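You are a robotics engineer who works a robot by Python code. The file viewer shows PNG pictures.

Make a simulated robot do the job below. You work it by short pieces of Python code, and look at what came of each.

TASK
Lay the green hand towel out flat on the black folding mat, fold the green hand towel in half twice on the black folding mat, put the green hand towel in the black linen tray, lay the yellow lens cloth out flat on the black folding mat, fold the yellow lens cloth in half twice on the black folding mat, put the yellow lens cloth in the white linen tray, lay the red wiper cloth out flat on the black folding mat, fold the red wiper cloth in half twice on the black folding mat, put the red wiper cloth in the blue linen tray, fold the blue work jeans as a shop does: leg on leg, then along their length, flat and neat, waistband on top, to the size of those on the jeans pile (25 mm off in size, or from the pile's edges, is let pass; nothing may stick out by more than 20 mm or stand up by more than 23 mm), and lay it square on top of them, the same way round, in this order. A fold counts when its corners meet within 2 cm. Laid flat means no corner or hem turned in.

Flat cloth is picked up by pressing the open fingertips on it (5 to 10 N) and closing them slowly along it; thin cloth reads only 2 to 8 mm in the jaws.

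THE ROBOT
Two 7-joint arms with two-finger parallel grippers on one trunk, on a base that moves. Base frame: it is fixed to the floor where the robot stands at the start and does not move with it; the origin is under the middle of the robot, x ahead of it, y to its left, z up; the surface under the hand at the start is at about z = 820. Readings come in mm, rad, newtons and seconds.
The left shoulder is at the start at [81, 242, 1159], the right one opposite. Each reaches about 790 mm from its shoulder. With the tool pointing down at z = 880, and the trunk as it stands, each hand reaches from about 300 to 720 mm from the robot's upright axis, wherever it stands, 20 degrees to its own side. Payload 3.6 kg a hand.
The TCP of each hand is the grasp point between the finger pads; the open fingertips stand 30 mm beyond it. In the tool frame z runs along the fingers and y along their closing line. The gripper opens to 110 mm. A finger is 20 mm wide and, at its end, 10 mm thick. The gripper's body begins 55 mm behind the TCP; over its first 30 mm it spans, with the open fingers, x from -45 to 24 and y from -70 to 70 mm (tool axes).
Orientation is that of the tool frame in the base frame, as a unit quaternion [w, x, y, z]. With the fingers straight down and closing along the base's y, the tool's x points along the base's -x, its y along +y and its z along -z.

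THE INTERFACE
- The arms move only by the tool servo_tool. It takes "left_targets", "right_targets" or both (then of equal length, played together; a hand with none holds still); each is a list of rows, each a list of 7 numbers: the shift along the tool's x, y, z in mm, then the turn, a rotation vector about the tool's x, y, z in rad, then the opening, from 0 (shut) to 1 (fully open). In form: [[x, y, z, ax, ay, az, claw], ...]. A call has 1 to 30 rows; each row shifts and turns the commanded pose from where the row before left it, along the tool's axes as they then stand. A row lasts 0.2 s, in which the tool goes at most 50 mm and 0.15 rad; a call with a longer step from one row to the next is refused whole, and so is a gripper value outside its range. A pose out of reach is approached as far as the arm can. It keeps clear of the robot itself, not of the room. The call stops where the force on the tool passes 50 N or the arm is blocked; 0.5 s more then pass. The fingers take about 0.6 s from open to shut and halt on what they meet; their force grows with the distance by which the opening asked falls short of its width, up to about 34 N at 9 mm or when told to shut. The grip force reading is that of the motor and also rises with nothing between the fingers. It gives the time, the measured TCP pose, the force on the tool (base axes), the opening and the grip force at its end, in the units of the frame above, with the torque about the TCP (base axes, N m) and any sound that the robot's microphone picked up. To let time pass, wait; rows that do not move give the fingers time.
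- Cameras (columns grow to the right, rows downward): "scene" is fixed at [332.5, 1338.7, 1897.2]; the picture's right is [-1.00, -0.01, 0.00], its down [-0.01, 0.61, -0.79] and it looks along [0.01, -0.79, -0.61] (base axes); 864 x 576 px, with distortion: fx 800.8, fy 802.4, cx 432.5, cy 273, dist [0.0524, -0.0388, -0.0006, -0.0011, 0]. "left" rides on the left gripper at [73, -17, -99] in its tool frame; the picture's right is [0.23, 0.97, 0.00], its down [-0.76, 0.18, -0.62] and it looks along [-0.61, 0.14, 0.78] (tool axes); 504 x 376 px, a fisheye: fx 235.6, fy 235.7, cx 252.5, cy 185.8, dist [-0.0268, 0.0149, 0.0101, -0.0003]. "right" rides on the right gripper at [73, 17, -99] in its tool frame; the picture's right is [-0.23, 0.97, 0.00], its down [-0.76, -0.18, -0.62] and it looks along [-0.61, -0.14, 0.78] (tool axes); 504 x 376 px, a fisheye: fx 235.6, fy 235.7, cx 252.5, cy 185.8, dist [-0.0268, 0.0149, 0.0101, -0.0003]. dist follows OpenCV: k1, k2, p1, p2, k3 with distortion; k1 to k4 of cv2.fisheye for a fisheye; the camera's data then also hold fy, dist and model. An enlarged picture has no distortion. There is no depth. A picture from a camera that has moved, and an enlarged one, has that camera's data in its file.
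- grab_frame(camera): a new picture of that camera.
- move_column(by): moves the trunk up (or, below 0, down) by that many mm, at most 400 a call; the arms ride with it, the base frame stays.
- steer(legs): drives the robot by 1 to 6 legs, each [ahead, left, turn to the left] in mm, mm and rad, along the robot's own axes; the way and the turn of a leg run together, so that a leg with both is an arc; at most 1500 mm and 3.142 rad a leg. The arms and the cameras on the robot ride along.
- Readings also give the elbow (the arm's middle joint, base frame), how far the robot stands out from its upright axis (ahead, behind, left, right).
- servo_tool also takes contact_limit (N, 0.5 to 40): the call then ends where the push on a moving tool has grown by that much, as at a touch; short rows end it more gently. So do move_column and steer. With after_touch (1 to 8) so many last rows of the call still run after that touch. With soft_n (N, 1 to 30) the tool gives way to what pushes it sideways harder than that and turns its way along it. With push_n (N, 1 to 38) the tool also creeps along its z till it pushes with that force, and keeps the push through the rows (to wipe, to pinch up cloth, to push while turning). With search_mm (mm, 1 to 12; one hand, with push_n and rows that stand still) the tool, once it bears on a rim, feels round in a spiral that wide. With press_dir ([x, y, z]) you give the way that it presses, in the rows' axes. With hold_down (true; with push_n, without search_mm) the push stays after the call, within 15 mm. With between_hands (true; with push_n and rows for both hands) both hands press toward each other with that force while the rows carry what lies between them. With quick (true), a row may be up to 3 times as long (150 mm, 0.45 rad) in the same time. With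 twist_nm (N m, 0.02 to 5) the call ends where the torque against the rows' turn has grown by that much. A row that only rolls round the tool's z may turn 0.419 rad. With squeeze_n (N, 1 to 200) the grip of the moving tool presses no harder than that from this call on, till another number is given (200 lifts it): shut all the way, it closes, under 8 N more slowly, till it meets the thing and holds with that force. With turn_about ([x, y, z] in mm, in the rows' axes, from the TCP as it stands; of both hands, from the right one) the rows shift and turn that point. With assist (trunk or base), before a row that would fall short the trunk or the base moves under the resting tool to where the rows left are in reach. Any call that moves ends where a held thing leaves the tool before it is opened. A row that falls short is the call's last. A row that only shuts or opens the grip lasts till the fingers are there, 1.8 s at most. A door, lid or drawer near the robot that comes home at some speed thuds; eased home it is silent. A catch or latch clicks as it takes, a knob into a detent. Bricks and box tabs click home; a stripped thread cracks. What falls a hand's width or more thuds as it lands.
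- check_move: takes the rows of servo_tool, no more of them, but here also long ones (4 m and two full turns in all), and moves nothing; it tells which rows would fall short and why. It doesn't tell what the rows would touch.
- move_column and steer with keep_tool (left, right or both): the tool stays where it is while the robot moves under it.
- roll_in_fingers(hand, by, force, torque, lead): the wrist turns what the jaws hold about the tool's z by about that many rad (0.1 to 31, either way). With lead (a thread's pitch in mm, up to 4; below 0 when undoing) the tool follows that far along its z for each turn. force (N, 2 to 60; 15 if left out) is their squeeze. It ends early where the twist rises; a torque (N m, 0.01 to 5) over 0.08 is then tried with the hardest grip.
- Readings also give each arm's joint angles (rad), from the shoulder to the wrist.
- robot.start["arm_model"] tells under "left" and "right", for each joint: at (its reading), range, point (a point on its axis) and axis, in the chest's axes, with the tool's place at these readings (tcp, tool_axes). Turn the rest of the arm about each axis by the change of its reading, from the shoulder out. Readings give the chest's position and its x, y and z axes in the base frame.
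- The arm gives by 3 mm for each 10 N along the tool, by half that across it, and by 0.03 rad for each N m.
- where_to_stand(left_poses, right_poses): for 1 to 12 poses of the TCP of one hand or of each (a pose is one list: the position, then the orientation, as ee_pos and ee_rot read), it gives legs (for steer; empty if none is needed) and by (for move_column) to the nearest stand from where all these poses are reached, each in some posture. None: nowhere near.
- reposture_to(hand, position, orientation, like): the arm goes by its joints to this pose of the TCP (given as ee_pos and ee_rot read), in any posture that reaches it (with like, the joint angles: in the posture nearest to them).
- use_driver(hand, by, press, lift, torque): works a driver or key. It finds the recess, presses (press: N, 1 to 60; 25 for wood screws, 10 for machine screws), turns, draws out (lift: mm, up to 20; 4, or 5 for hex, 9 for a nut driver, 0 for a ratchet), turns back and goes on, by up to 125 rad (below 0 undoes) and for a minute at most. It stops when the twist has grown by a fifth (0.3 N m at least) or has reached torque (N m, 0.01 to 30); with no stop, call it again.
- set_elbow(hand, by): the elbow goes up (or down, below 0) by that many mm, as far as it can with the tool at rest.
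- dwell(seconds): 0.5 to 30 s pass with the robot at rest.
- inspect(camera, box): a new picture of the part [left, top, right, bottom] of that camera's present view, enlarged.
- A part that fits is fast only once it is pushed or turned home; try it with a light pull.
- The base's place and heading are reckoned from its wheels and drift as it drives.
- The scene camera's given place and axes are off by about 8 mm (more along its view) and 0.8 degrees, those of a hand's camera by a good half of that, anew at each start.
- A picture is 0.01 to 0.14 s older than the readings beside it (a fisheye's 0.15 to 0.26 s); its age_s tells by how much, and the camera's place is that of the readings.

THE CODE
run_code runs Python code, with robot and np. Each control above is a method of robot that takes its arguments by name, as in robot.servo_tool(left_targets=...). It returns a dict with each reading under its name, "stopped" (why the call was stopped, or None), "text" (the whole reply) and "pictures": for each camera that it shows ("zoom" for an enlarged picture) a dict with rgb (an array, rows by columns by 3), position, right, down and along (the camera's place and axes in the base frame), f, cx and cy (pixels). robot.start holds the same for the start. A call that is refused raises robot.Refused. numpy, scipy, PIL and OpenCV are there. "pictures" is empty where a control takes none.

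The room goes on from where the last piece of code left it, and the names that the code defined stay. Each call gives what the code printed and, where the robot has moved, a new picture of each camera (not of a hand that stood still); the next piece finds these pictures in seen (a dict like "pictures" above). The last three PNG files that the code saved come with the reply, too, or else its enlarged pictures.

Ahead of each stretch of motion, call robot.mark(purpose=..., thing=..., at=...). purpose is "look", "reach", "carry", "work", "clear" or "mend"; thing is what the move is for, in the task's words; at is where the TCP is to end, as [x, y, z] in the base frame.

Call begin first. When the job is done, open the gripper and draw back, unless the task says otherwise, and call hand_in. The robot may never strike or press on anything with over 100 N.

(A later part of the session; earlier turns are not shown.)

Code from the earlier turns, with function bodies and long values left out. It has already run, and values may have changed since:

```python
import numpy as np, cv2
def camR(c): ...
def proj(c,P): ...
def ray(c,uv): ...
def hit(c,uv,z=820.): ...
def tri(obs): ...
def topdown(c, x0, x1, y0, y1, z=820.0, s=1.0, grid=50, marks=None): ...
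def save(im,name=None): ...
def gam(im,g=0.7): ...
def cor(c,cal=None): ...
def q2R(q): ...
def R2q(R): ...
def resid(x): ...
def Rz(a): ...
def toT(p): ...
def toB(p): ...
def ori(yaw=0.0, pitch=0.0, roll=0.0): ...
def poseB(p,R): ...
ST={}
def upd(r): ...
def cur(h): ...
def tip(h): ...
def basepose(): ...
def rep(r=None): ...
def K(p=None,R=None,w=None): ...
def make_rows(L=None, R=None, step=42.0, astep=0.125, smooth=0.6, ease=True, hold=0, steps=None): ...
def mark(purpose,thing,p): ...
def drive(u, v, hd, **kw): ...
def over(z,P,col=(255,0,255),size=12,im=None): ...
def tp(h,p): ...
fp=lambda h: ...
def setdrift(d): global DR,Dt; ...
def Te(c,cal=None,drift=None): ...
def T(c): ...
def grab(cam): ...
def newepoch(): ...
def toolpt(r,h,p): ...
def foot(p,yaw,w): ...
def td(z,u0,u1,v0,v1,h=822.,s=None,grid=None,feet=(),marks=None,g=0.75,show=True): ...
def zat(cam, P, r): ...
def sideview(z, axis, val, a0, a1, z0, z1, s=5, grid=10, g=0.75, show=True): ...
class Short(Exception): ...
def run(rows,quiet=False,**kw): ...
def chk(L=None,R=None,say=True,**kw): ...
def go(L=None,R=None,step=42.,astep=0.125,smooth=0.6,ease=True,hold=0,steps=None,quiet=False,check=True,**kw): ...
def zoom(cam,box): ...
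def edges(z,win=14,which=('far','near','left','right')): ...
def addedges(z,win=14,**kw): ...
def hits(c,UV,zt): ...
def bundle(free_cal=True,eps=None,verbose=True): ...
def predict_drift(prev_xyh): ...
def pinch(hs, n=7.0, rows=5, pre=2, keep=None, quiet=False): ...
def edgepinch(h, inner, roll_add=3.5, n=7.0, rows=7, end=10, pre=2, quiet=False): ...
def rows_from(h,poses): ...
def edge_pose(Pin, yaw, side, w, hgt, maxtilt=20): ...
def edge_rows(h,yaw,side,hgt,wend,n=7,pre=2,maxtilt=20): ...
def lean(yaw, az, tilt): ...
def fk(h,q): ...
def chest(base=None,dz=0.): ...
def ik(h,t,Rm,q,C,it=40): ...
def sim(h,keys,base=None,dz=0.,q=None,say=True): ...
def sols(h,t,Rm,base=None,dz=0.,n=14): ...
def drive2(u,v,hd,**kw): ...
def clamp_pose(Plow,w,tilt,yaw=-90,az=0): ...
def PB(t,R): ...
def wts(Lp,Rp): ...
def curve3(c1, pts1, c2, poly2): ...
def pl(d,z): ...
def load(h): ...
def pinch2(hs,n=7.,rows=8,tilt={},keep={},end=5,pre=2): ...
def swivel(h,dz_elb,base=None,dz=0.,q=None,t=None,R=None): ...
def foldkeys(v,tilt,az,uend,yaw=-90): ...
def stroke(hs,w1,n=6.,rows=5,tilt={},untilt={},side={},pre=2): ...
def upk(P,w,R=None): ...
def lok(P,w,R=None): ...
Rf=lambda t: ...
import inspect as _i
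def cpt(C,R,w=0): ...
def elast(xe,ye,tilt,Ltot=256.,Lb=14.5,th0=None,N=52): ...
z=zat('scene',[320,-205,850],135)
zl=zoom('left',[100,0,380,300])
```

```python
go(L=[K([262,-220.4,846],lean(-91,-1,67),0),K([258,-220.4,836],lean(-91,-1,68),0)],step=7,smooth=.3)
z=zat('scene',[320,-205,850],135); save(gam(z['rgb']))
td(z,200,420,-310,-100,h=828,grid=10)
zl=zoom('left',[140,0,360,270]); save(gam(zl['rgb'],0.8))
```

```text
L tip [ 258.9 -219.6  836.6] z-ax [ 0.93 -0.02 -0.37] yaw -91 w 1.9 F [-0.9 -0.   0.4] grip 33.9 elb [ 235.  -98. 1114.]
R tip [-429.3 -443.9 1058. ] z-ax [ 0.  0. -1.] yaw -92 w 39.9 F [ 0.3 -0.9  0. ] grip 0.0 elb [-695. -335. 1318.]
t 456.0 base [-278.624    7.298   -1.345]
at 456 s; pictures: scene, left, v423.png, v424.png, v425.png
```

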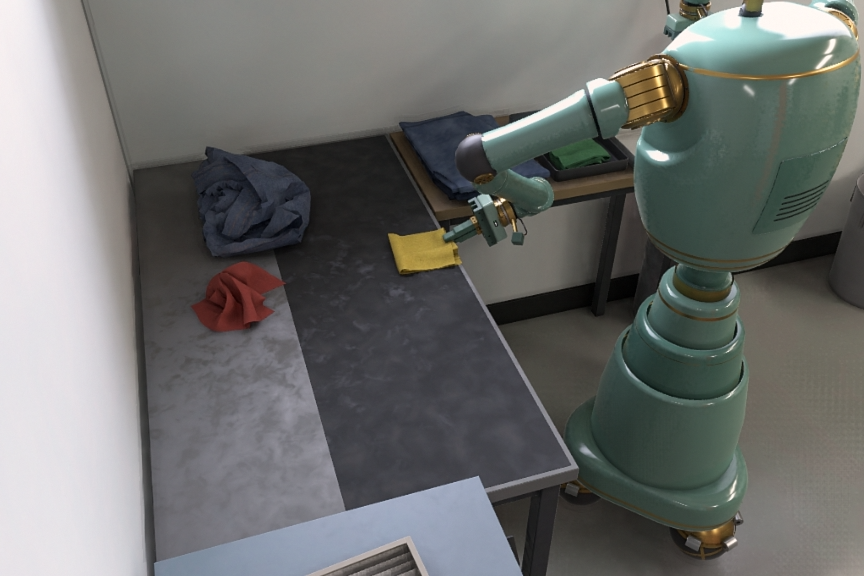

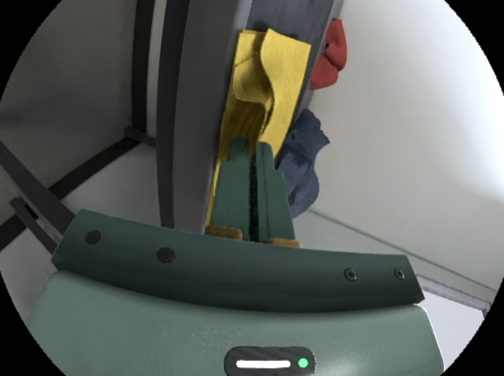

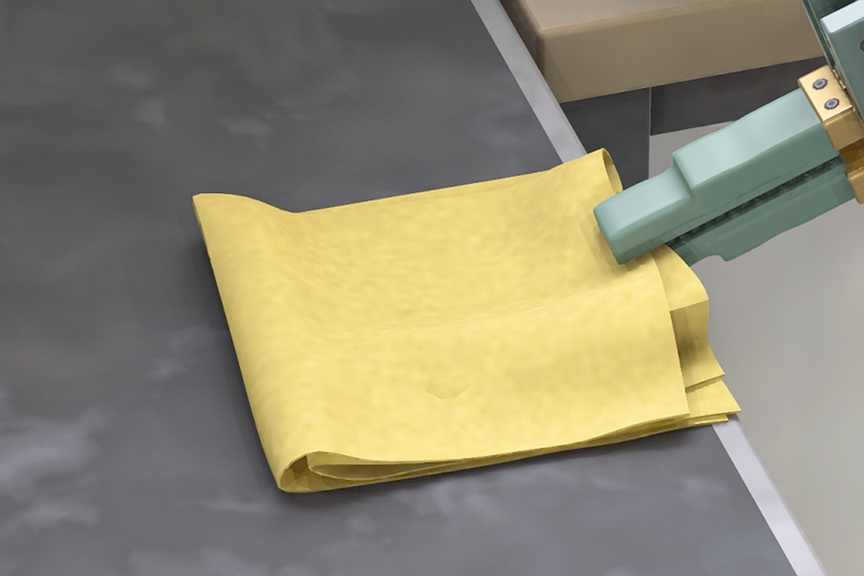

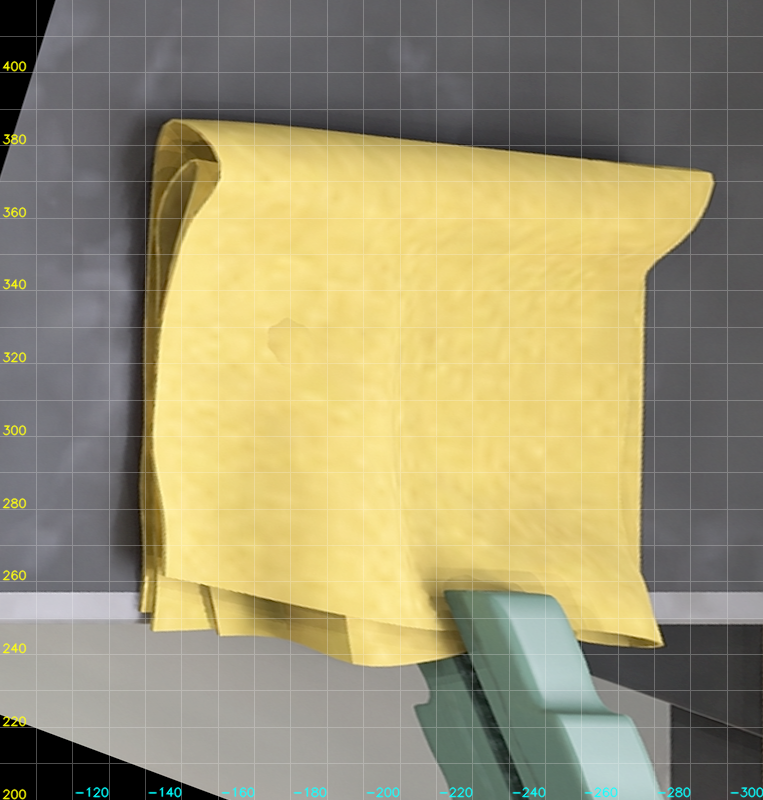

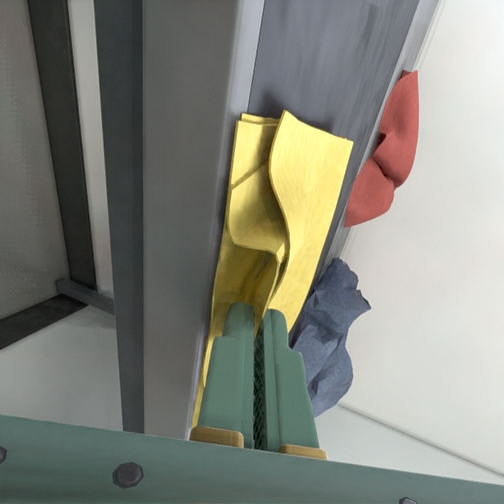

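```python
R66=lean(-91,-1,66)
go(L=[K([270,-219,858],R66,0),K([272,-208,864],lean(-95,-5,66),0),K([270,-201,860],lean(-97,-7,66),0),K([266,-202,850],lean(-97,-7,66),0)],step=8,smooth=.3)
z=zat('scene',[320,-205,850],135); save(gam(z['rgb']))
td(z,200,420,-310,-100,h=828,grid=10)
zl=zoom('left',[140,0,360,270]); save(gam(zl['rgb'],0.8))
```

```text
L tip [ 265.3 -202.   849. ] z-ax [ 0.91 -0.11 -0.41] yaw -97 w 1.9 F [ 0.2 -0.2 -0.5] grip 34.0 elb [ 253.  -65. 1131.]
R tip [-429.3 -443.9 1057.9] z-ax [ 0.  0. -1.] yaw -92 w 39.9 F [-0.7  0.5  0.1] grip 0.0 elb [-695. -335. 1318.]
t 458.0 base [-278.624    7.298   -1.345]
at 458 s; pictures: scene, left, v426.png, v427.png, v428.png
```

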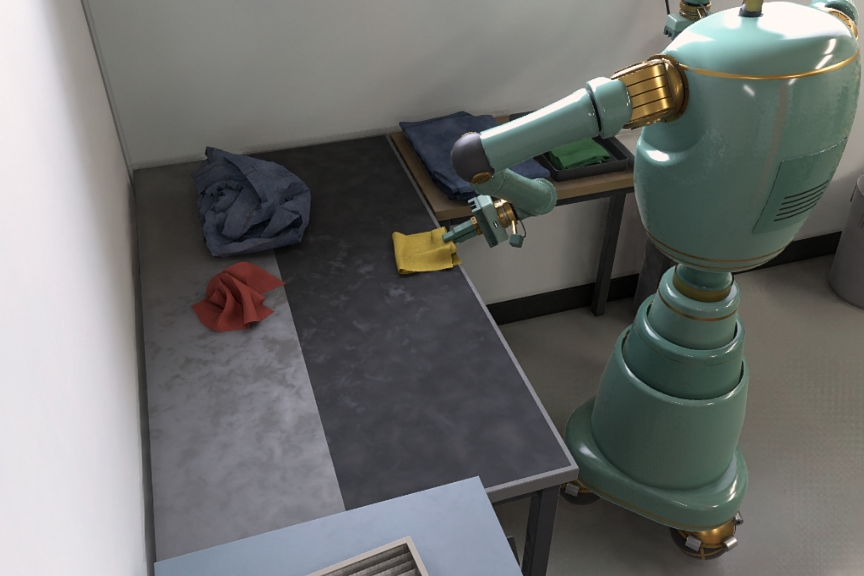

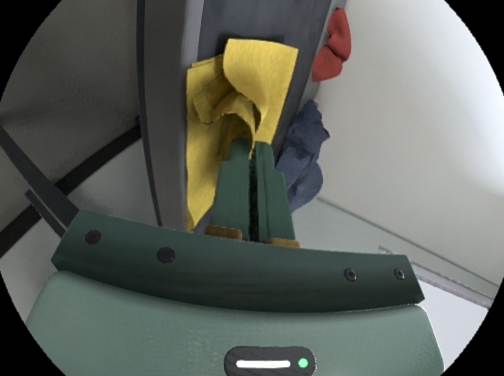

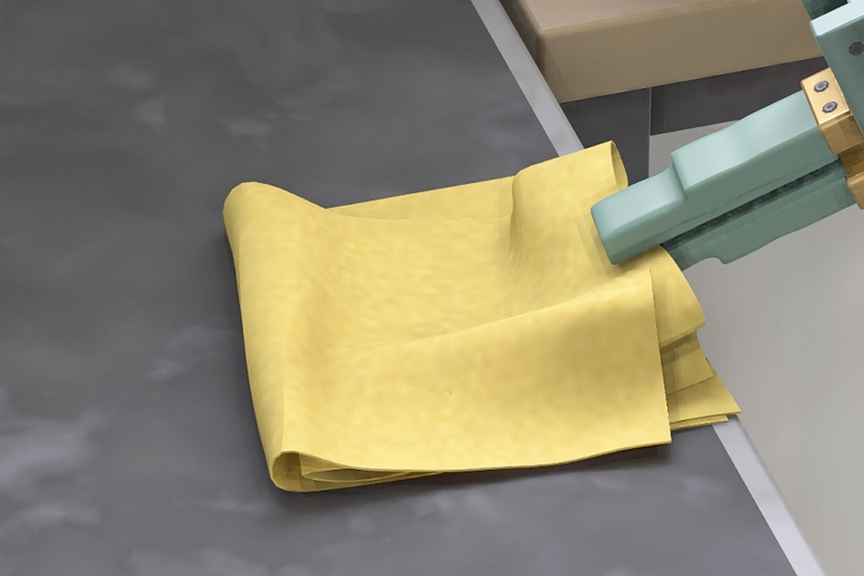

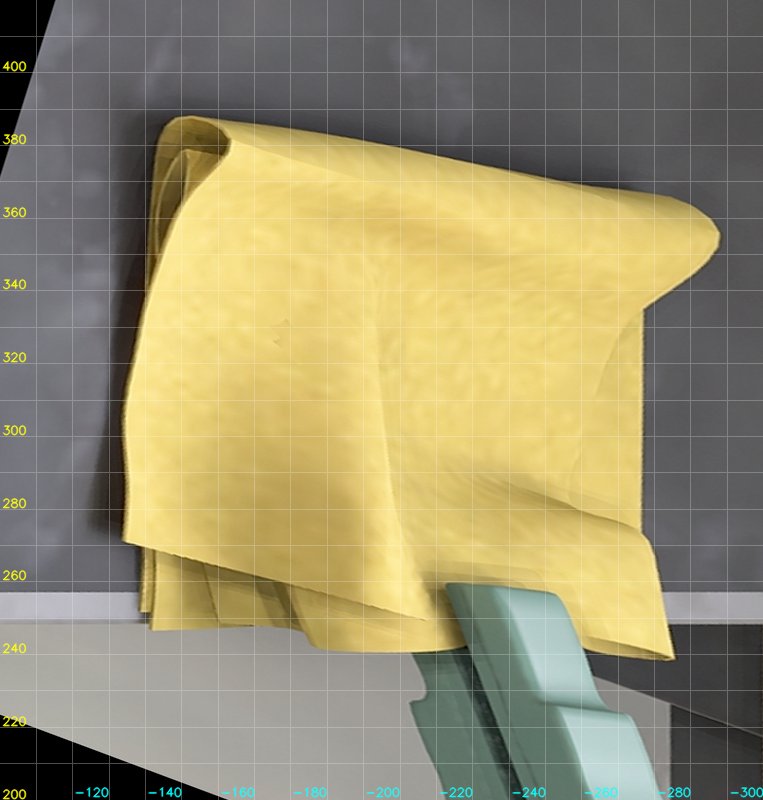

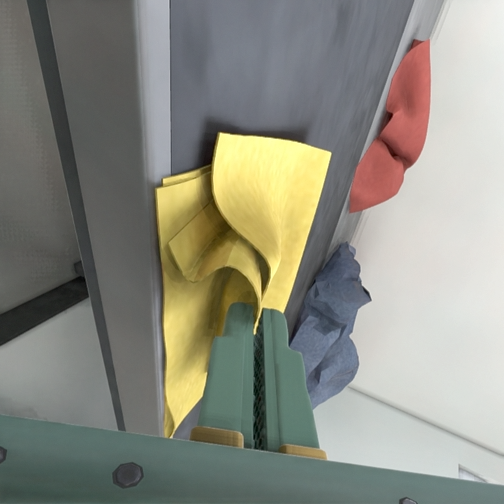

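```python
R60=lean(-91,-1,60)
go(L=[K([285,-212,878],lean(-94,-4,62),0),K([335,-218,930],R60,0),K([366,-219,956],R60,0)],step=24,smooth=.4,quiet=True)
z=zat('scene',[330,-205,880],150); save(gam(z['rgb']))
go(L=[K([346,-218,942],R60,0),K([318,-217,910],R60,0),K([292,-217,882],lean(-91,-1,62),0),K([277,-217,870],lean(-91,-1,64),0)],step=16,smooth=.4)
z=zat('scene',[320,-205,850],135); save(gam(z['rgb']))
td(z,200,420,-310,-100,h=828,grid=10)
zl=zoom('left',[100,0,380,300])
```

```text
L tip [ 275.2 -216.7  869.1] z-ax [ 0.9  -0.01 -0.44] yaw -92 w 1.9 F [ 0.   0.3 -0.4] grip 34.2 elb [ 260.  -77. 1149.]
R tip [-429.3 -443.9 1058. ] z-ax [-0. -0. -1.] yaw -92 w 39.9 F [-0.1 -0.3  0.2] grip 0.0 elb [-695. -335. 1318.]
t 463.7 base [-278.624    7.298   -1.345]
at 464 s; pictures: scene, left, v429.png, v430.png, v431.png
```

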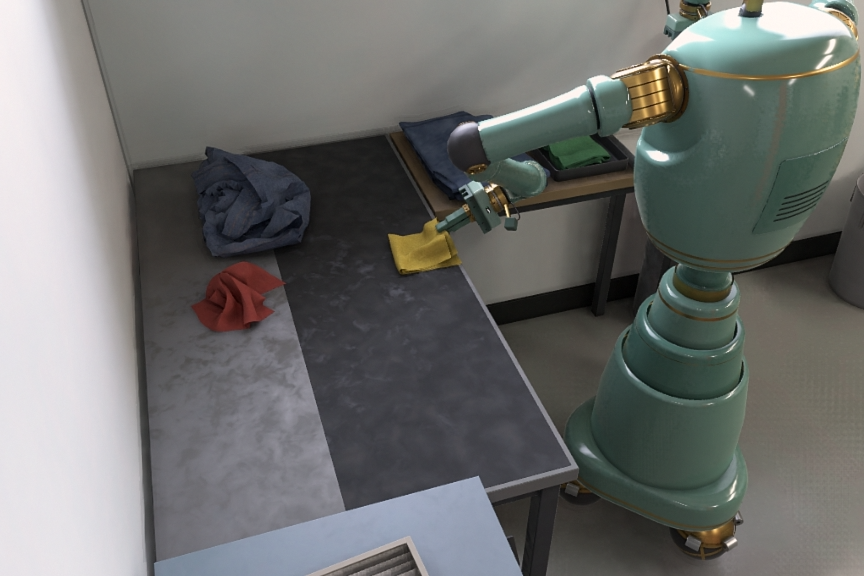

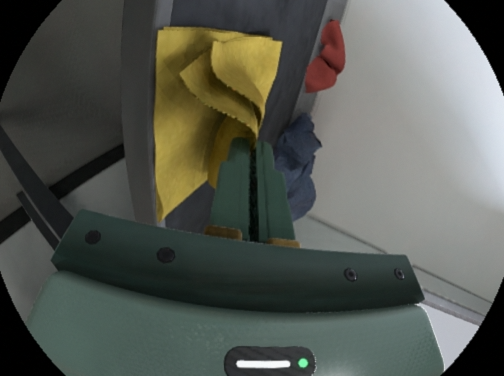

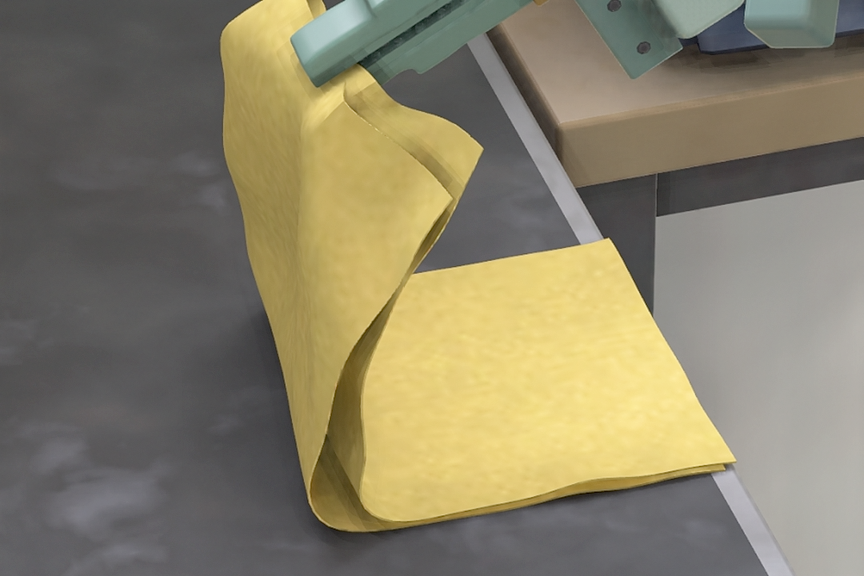

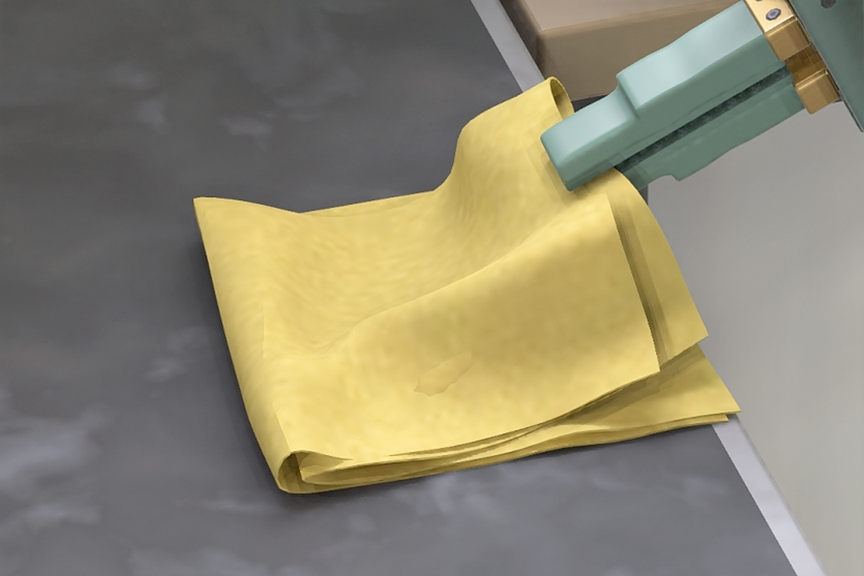

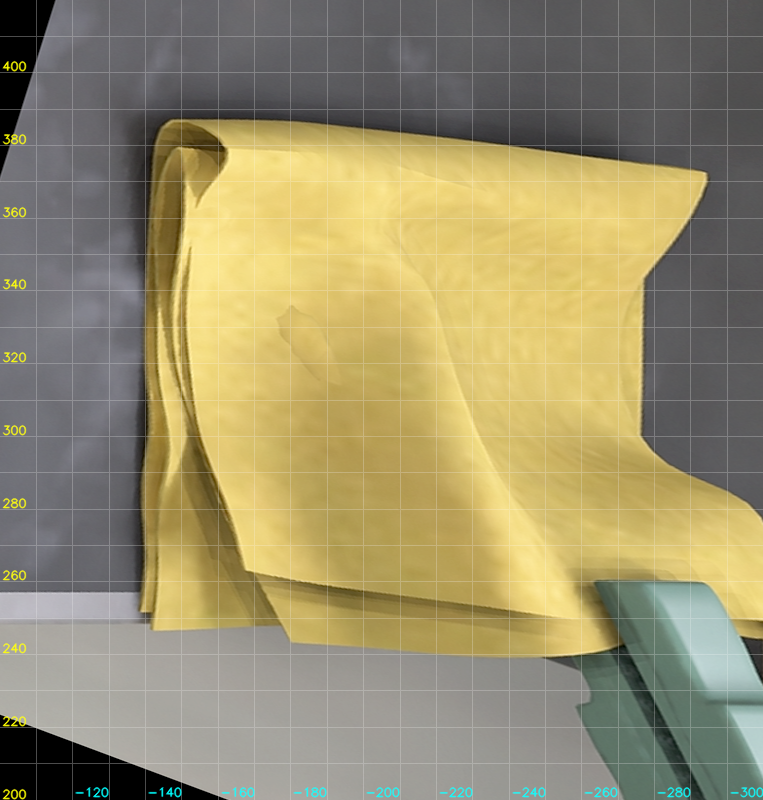

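```python
R68=lean(-91,-1,68)
go(L=[K([268,-217,860],lean(-91,-1,66),0),K([259,-217.5,846],R68,0),K([255,-218.5,836],R68,0)],step=8,smooth=.3,quiet=True)
Pl=tip('left')-R68[:,1]*1
go(L=[lok(Pl,16,R68)],step=5,ease=False)
z=zat('scene',[320,-205,850],135); save(gam(z['rgb']))
td(z,200,420,-310,-100,h=828,grid=10)
zl=zoom('left',[140,0,360,270]); save(gam(zl['rgb'],0.8))
```

```text
L tip [ 258.3 -216.8  842.2] z-ax [ 0.93 -0.02 -0.37] yaw -91 w 16.2 F [ 0.5 -1.   0.4] grip 0.1 elb [ 240.  -99. 1118.]
R tip [-429.5 -443.8 1058. ] z-ax [-0. -0. -1.] yaw -92 w 39.9 F [-0.6  0.6  0.5] grip 0.1 elb [-695. -335. 1318.]
t 466.4 base [-278.624    7.298   -1.345]
at 466 s; pictures: scene, left, v432.png, v433.png, v434.png
```

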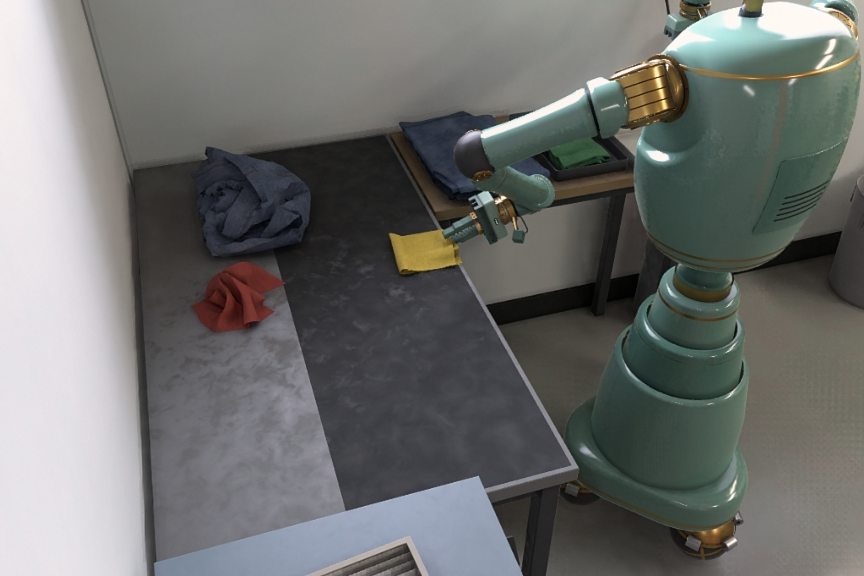

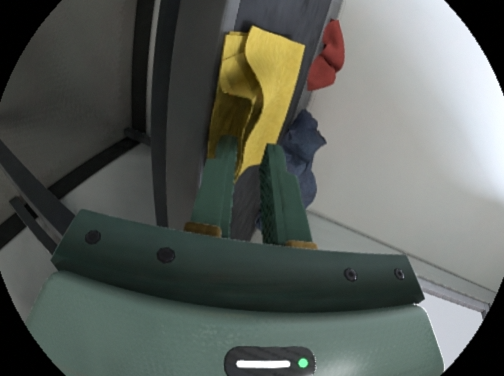

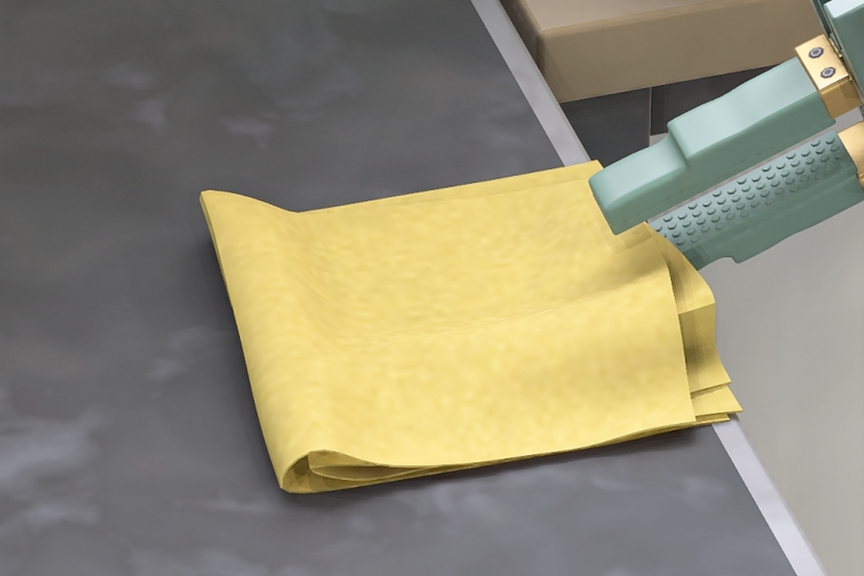

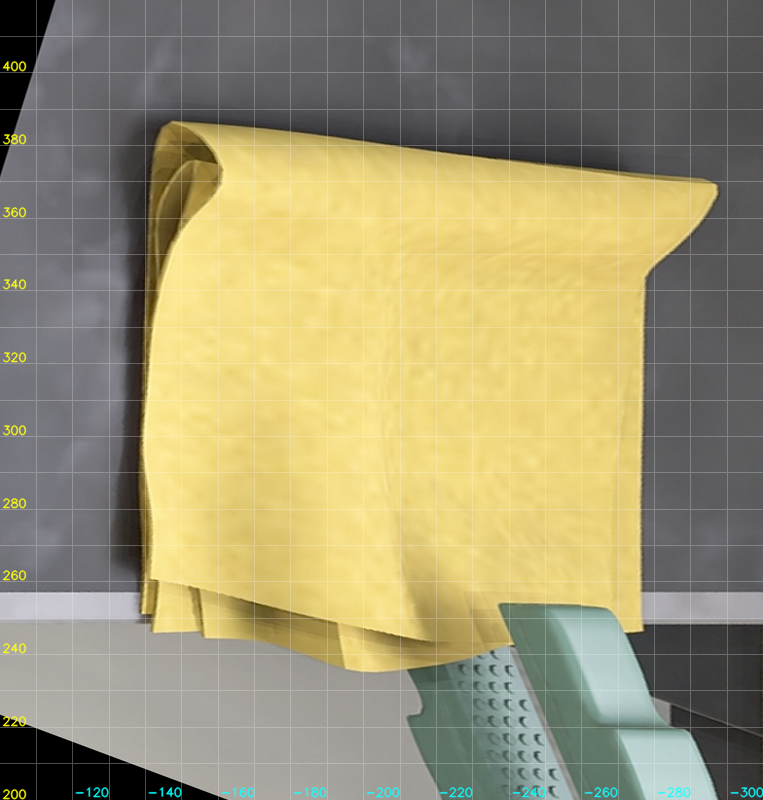

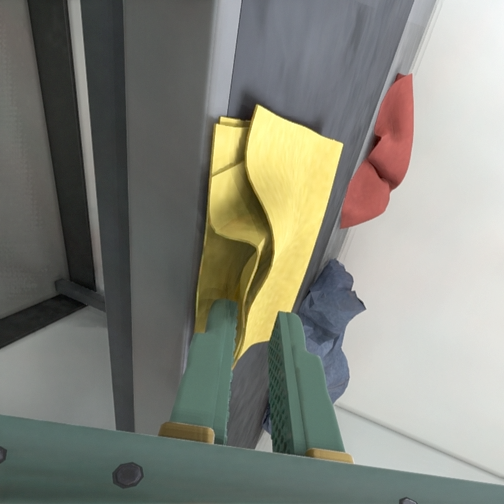

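```python
Rc=cur('left')[1]; Pl=tip('left')-Rc[:,1]*ST['left_width']/2; print(Pl)
mark('mend','yellow lens cloth',[232,-180,828])
go(L=[lok(Pl+[-10,0,1],24,R68),lok(Pl+[-17,0,-12],36,R68),lok([226,-181,815],36,R68)],steps=[5,7,14],smooth=0.2,ease=False)
z=zat('scene',[320,-205,850],135); td(z,200,420,-310,-100,h=828,grid=10)
z4=zat('scene',[255,-170,828],45); save(gam(z4['rgb'],0.8))
zl=zoom('left',[190,50,320,200]); save(gam(zl['rgb'],0.8))
```

```text
[ 255.2784 -216.8188  834.6642]
L tip [ 234.6 -181.7  832.4] z-ax [ 0.93 -0.01 -0.37] yaw -91 w 35.8 F [-0.5 -0.3 -0.3] grip 0.0 elb [ 227. -121. 1119.]
R tip [-429.3 -444.  1057.9] z-ax [-0. -0. -1.] yaw -92 w 39.9 F [-0.8 -0.8 -0.8] grip 0.1 elb [-695. -335. 1318.]
t 468.2 base [-278.624    7.298   -1.345]
at 468 s; pictures: scene, left, v435.png, v436.png, v437.png
```

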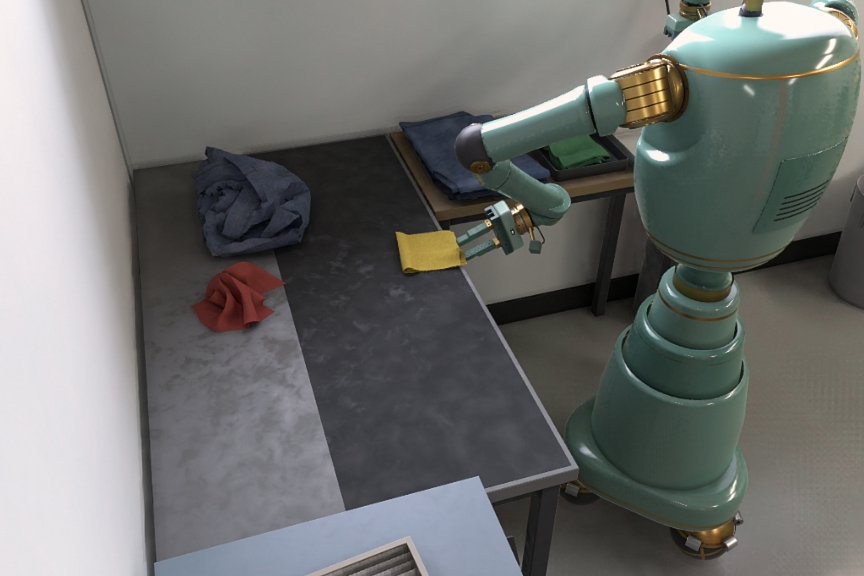

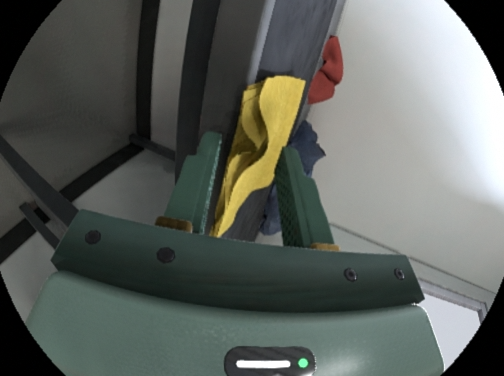

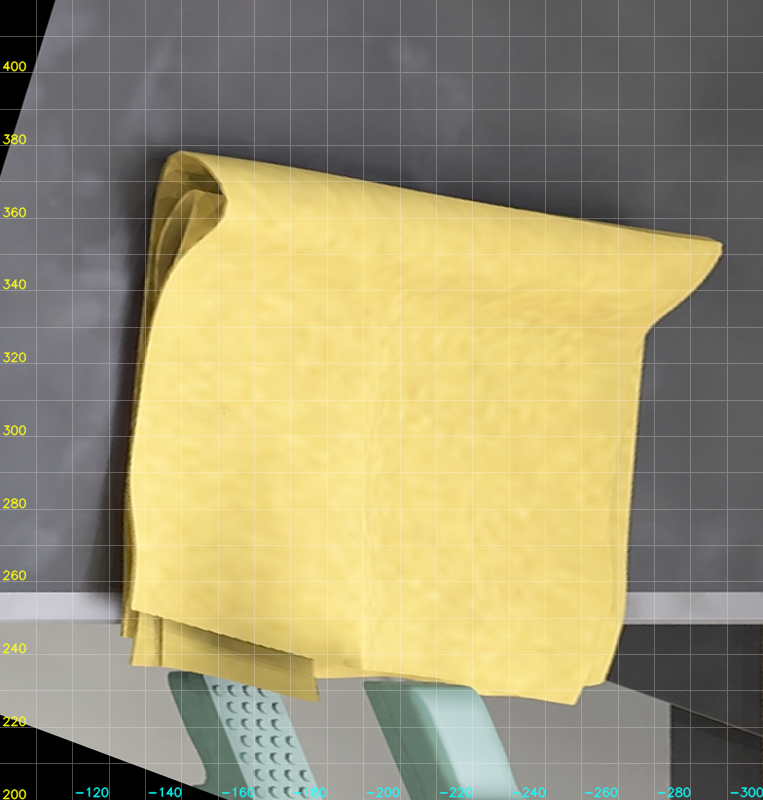

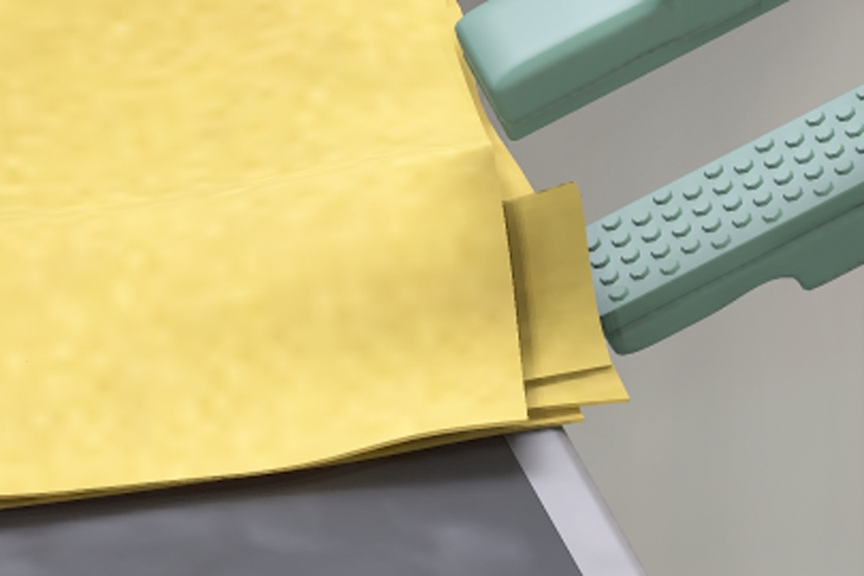

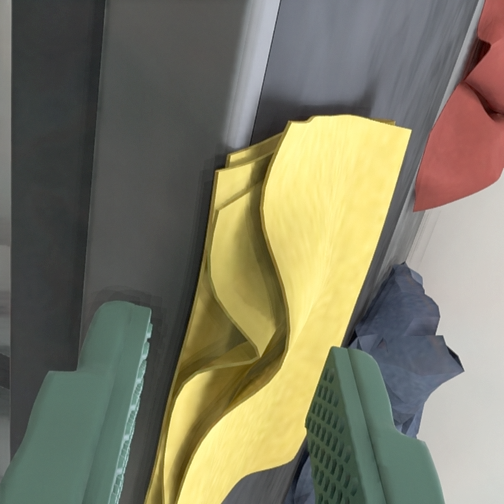

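```python
for n,a,b in [('L1',(583,420),(229,153)),('L2',(629,401),(217,169)),('L3',(612,367),(218,208)),('L4',(527,419),(289,121)),('crest',(576,182),(258,357)),('L4arch',(491,146),(287,335)),('pad',(515,139),(333,348))]:
    P,rr=tri([(T(z4),a),(T(zl),b)]); print(n,P.round(1),np.round(rr,1))
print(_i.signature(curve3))
Rc=cur('left')[1]; up=tip('left')+Rc[:,1]*ST['left_width']/2; print(up+10*Rc[:,0])
# L4 hem: match scene points with the hem polyline in the hand picture
pl_=np.array([(289,121),(275,150),(264,185),(262,210),(270,240),(284,275),(290,310),(286,345)],float)
dense=np.array([np.interp(np.linspace(0,7,200),np.arange(8),pl_[:,k]) for k in (0,1)]).T
for a in [(524,380),(520,330),(514,280),(508,230),(500,180)]:
    best=min((tri([(T(z4),a),(T(zl),b)]) for b in dense),key=lambda r:r[1][0]); print(a,best[0].round(1),round(best[1][0],1))
```

```text
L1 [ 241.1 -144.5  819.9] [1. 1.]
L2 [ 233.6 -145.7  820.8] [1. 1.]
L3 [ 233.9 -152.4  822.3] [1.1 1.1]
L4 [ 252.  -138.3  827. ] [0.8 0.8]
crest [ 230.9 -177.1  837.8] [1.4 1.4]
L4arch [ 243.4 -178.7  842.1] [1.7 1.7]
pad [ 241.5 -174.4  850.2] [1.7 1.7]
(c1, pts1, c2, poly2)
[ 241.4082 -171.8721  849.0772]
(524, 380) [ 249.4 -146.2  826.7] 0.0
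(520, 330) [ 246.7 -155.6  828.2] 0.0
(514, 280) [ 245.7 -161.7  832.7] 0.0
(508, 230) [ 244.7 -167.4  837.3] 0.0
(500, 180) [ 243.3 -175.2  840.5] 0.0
at 468 s; pictures: none, as the robot has not moved
```

```python
Rg=lean(-98,-8,64)
B=np.array([242.5,-150,825.0])
mark('mend','yellow lens cloth',B)
go(L=[upk([232,-165,842],38,lean(-95,-5,66)),upk(B+[0,0,3],32,Rg),upk(B+[0,0,0],10,Rg),upk(B+[0,0,0],0,Rg)],steps=[12,8,4,4],smooth=0,ease=False,hold=3)
z4=zat('scene',[255,-170,828],45); save(gam(z4['rgb'],0.8))
zl=zoom('left',[190,50,320,200]); save(gam(zl['rgb'],0.8))
```

```text
L tip [ 241.9 -150.   827.2] z-ax [ 0.89 -0.13 -0.44] yaw -98 w 2.2 F [0.3 0.3 4.5] grip 29.8 elb [ 248.  -77. 1125.]
R tip [-429.6 -443.8 1057.9] z-ax [-0. -0. -1.] yaw -92 w 39.9 F [0.3 0.9 0. ] grip 0.1 elb [-695. -335. 1318.]
t 470.7 base [-278.624    7.298   -1.345]
at 471 s; pictures: scene, left, v438.png, v439.png
```

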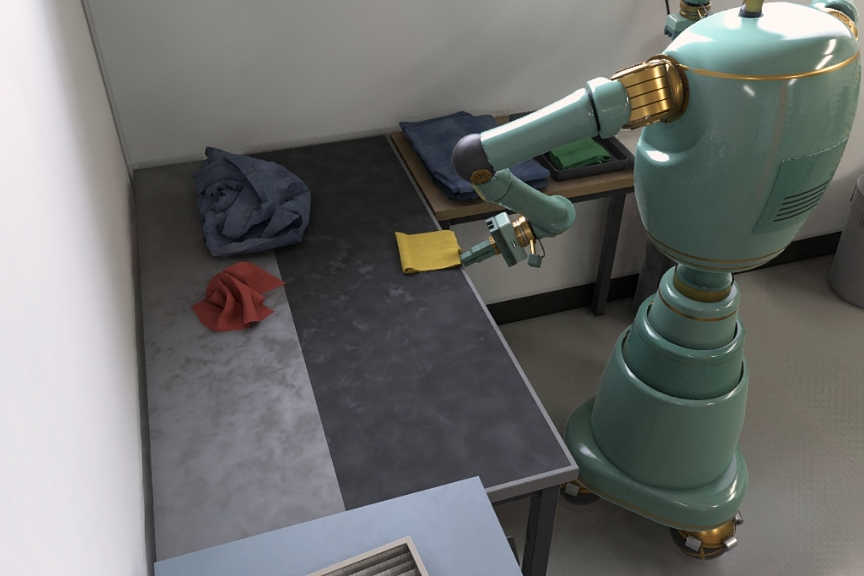

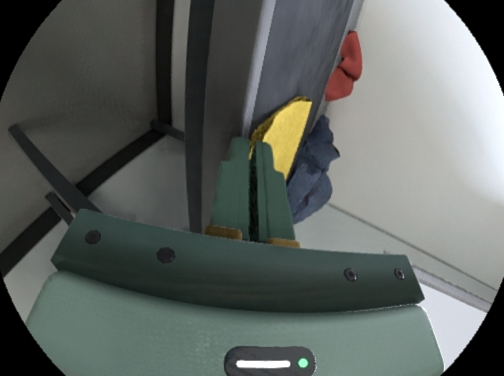

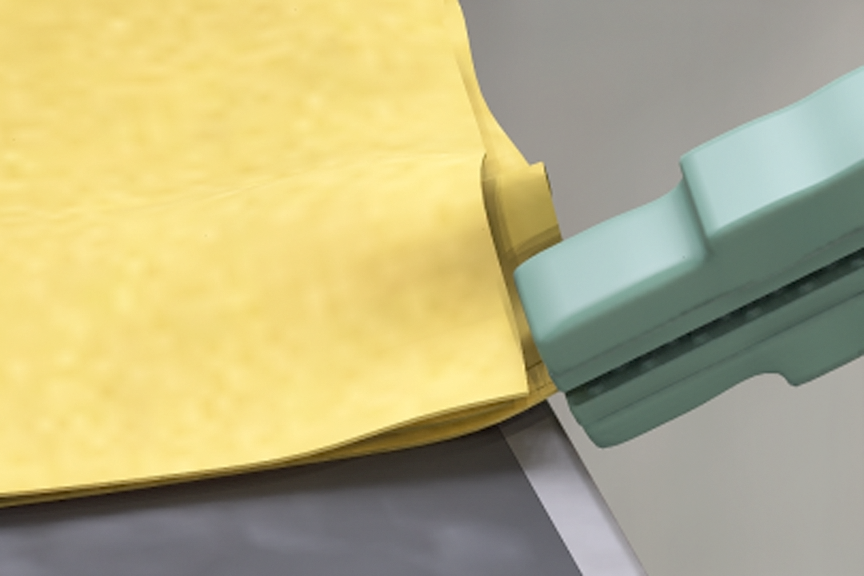

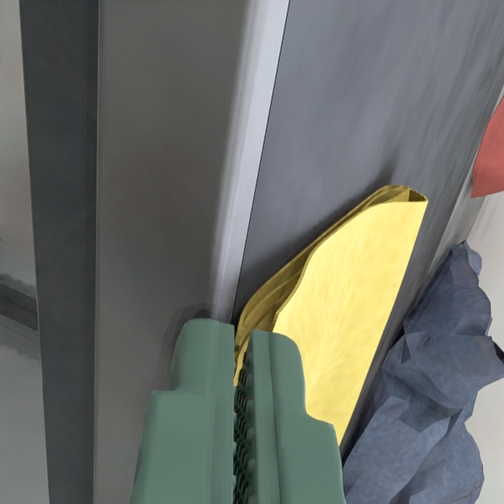

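```python
t0=tip('left'); R64=lean(-91,-1,64)
mark('mend','yellow lens cloth',t0+[-22,0,0])
go(L=[K(t0+[-22,-1,-1],R64,0)],step=7,quiet=True)
t1=tip('left'); print(t1)
go(L=[K(t1+[0,0,-4],R64,22),K(t1+[-20,0,0],R64,26),lok([203,-152,840],26,R64)],steps=[4,12,14],smooth=.15,ease=False)
z=zat('scene',[300,-205,850],135); td(z,180,400,-310,-100,h=826,grid=10)
z4=zat('scene',[235,-170,828],45); save(gam(z4['rgb'],0.8))
zl=zoom('left',[190,50,320,200]); save(gam(zl['rgb'],0.8))
```

```text
[ 219.7745 -150.3705  824.8671]
L tip [ 207.2 -154.2  851.1] z-ax [ 0.9  -0.01 -0.44] yaw -91 w 26.3 F [ 0.1  0.3 -0.1] grip 0.1 elb [ 225. -146. 1144.]
R tip [-429.4 -443.8 1058.2] z-ax [-0. -0. -1.] yaw -92 w 39.9 F [0.2 0.5 0.1] grip 0.1 elb [-692. -337. 1321.]
t 473.9 base [-278.624    7.298   -1.345]
at 474 s; pictures: scene, left, v440.png, v441.png, v442.png
```

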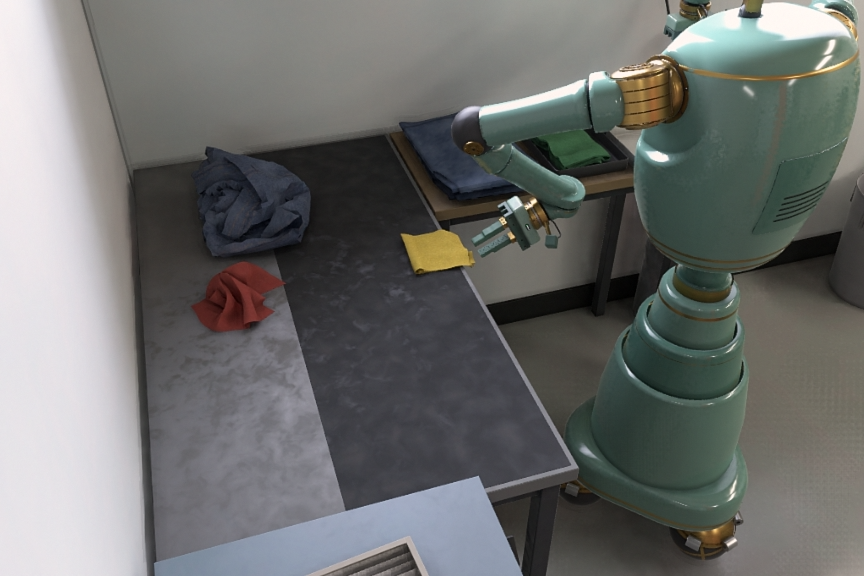

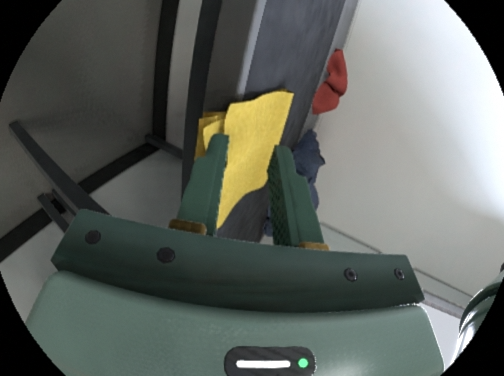

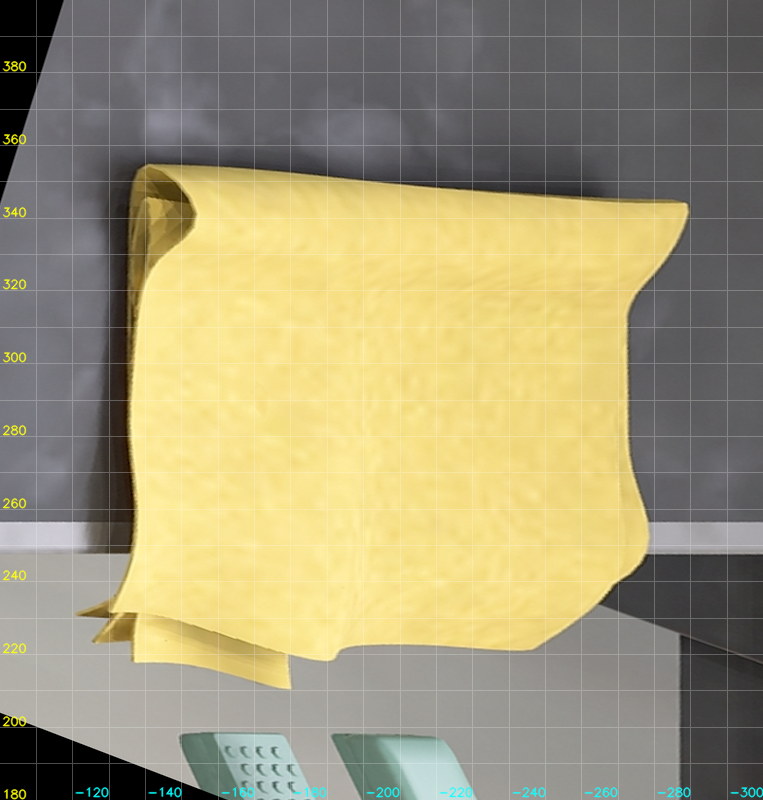

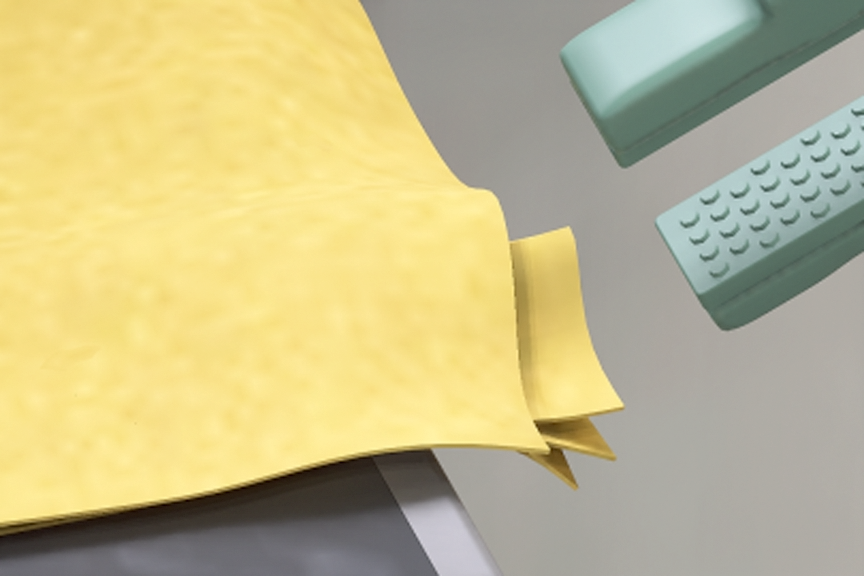

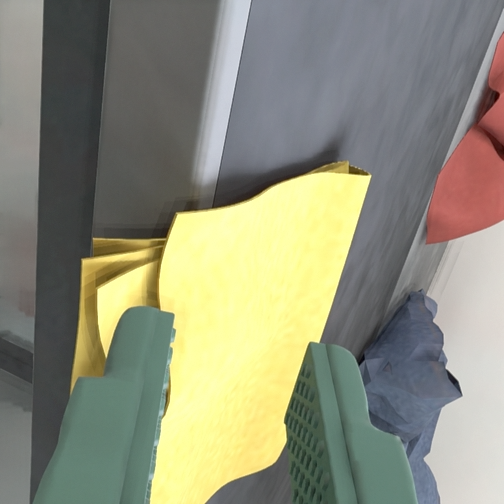

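```python
for n,a,b in [('L1',(578,488),(93,238)),('L2',(616,460),(81,258)),('L3',(623,407),(97,287)),('L4',(548,451),(176,213)),('padU',(626,167),(310,342)),('padL',(702,297),(174,314))]:
    P,rr=tri([(T(z4),a),(T(zl),b)]); print(n,P.round(1),np.round(rr,1))
Rc=cur('left')[1]; up=tip('left')+Rc[:,1]*ST['left_width']/2; lo=tip('left')-Rc[:,1]*ST['left_width']/2; print(up+10*Rc[:,0],lo+10*Rc[:,0])
pl_=np.array([(176,213),(167,240),(160,275),(158,300)],float)
dense=np.array([np.interp(np.linspace(0,3,100),np.arange(4),pl_[:,k]) for k in (0,1)]).T
for a in [(533,420),(524,380),(519,340),(515,300)]:
    best=min((tri([(T(z4),a),(T(zl),b)]) for b in dense),key=lambda r:r[1][0]); print(a,best[0].round(1),round(best[1][0],1))
```

```text
L1 [ 220.6 -146.2  805.4] [0.5 0.5]
L2 [ 213.9 -148.6  807.2] [0.4 0.4]
L3 [ 211.6 -152.4  813.6] [0.5 0.5]
L4 [ 229.3 -136.5  821.3] [0.4 0.4]
padU [ 215.8 -145.5  863.5] [1. 1.]
padL [ 203.2 -145.4  837.5] [1. 1.]
[ 213.1622 -144.3017  862.8902] [ 201.4973 -144.0828  839.3196]
(533, 420) [ 228.7 -144.   820.7] 0.0
(524, 380) [ 227.  -152.7  821.3] 0.0
(519, 340) [ 225.7 -158.   823.2] 1.0
(515, 300) [ 225.1 -159.5  825.7] 3.9
at 474 s; pictures: none, as the robot has not moved
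```

```python
Rg=lean(-91,-1,60)
B=np.array([240.0,-133,827.0])
keys=[upk([216,-134,850],30,Rg),upk([220,-133,830],28,Rg),upk(B+[0,0,1],26,Rg),upk(B,8,Rg),upk(B,0,Rg)]
sim('left',keys)
mark('mend','yellow lens cloth',B)
go(L=keys,steps=[14,12,9,4,4],smooth=0.1,ease=False,hold=3)
z4=zat('scene',[235,-160,828],45); save(gam(z4['rgb'],0.8))
zl=zoom('left',[190,70,320,220]); save(gam(zl['rgb'],0.8))
```

```text
[ 209. -134.  837.] err 0 [ 1.18  0.9  -2.36  2.17  1.58 -2.69  2.69] elbow [ 239. -114. 1133.] wrist [  18. -130.  947.]
[ 213. -133.  818.] err 0 [ 1.12  0.9  -2.32  2.1   1.46 -2.6   2.59] elbow [ 237. -108. 1122.] wrist [  23. -129.  928.]
[ 234. -133.  817.] err 0 [ 1.12  0.96 -2.31  2.08  1.32 -2.49  2.44] elbow [ 246.  -94. 1130.] wrist [  43. -130.  927.]
[ 238. -133.  824.] err 0 [ 1.14  0.99 -2.31  2.1   1.31 -2.49  2.43] elbow [ 250.  -90. 1136.] wrist [  47. -130.  933.]
[ 240. -133.  827.] err 0 [ 1.15  1.   -2.32  2.11  1.31 -2.49  2.42] elbow [ 252.  -87. 1139.] wrist [  49. -130.  937.]
L tip [ 240.5 -130.8  827.9] z-ax [ 0.87 -0.01 -0.49] yaw -91 w 1.6 F [ 0.1  0.1 -0.2] grip 14.5 elb [ 253.  -76. 1138.]
R tip [-429.3 -443.9 1058. ] z-ax [-0. -0. -1.] yaw -92 w 39.9 F [ 0.9 -0.6 -0.2] grip 0.1 elb [-694. -335. 1322.]
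t 476.4 base [-278.624    7.298   -1.345]
at 476 s; pictures: scene, left, v443.png, v444.png
```

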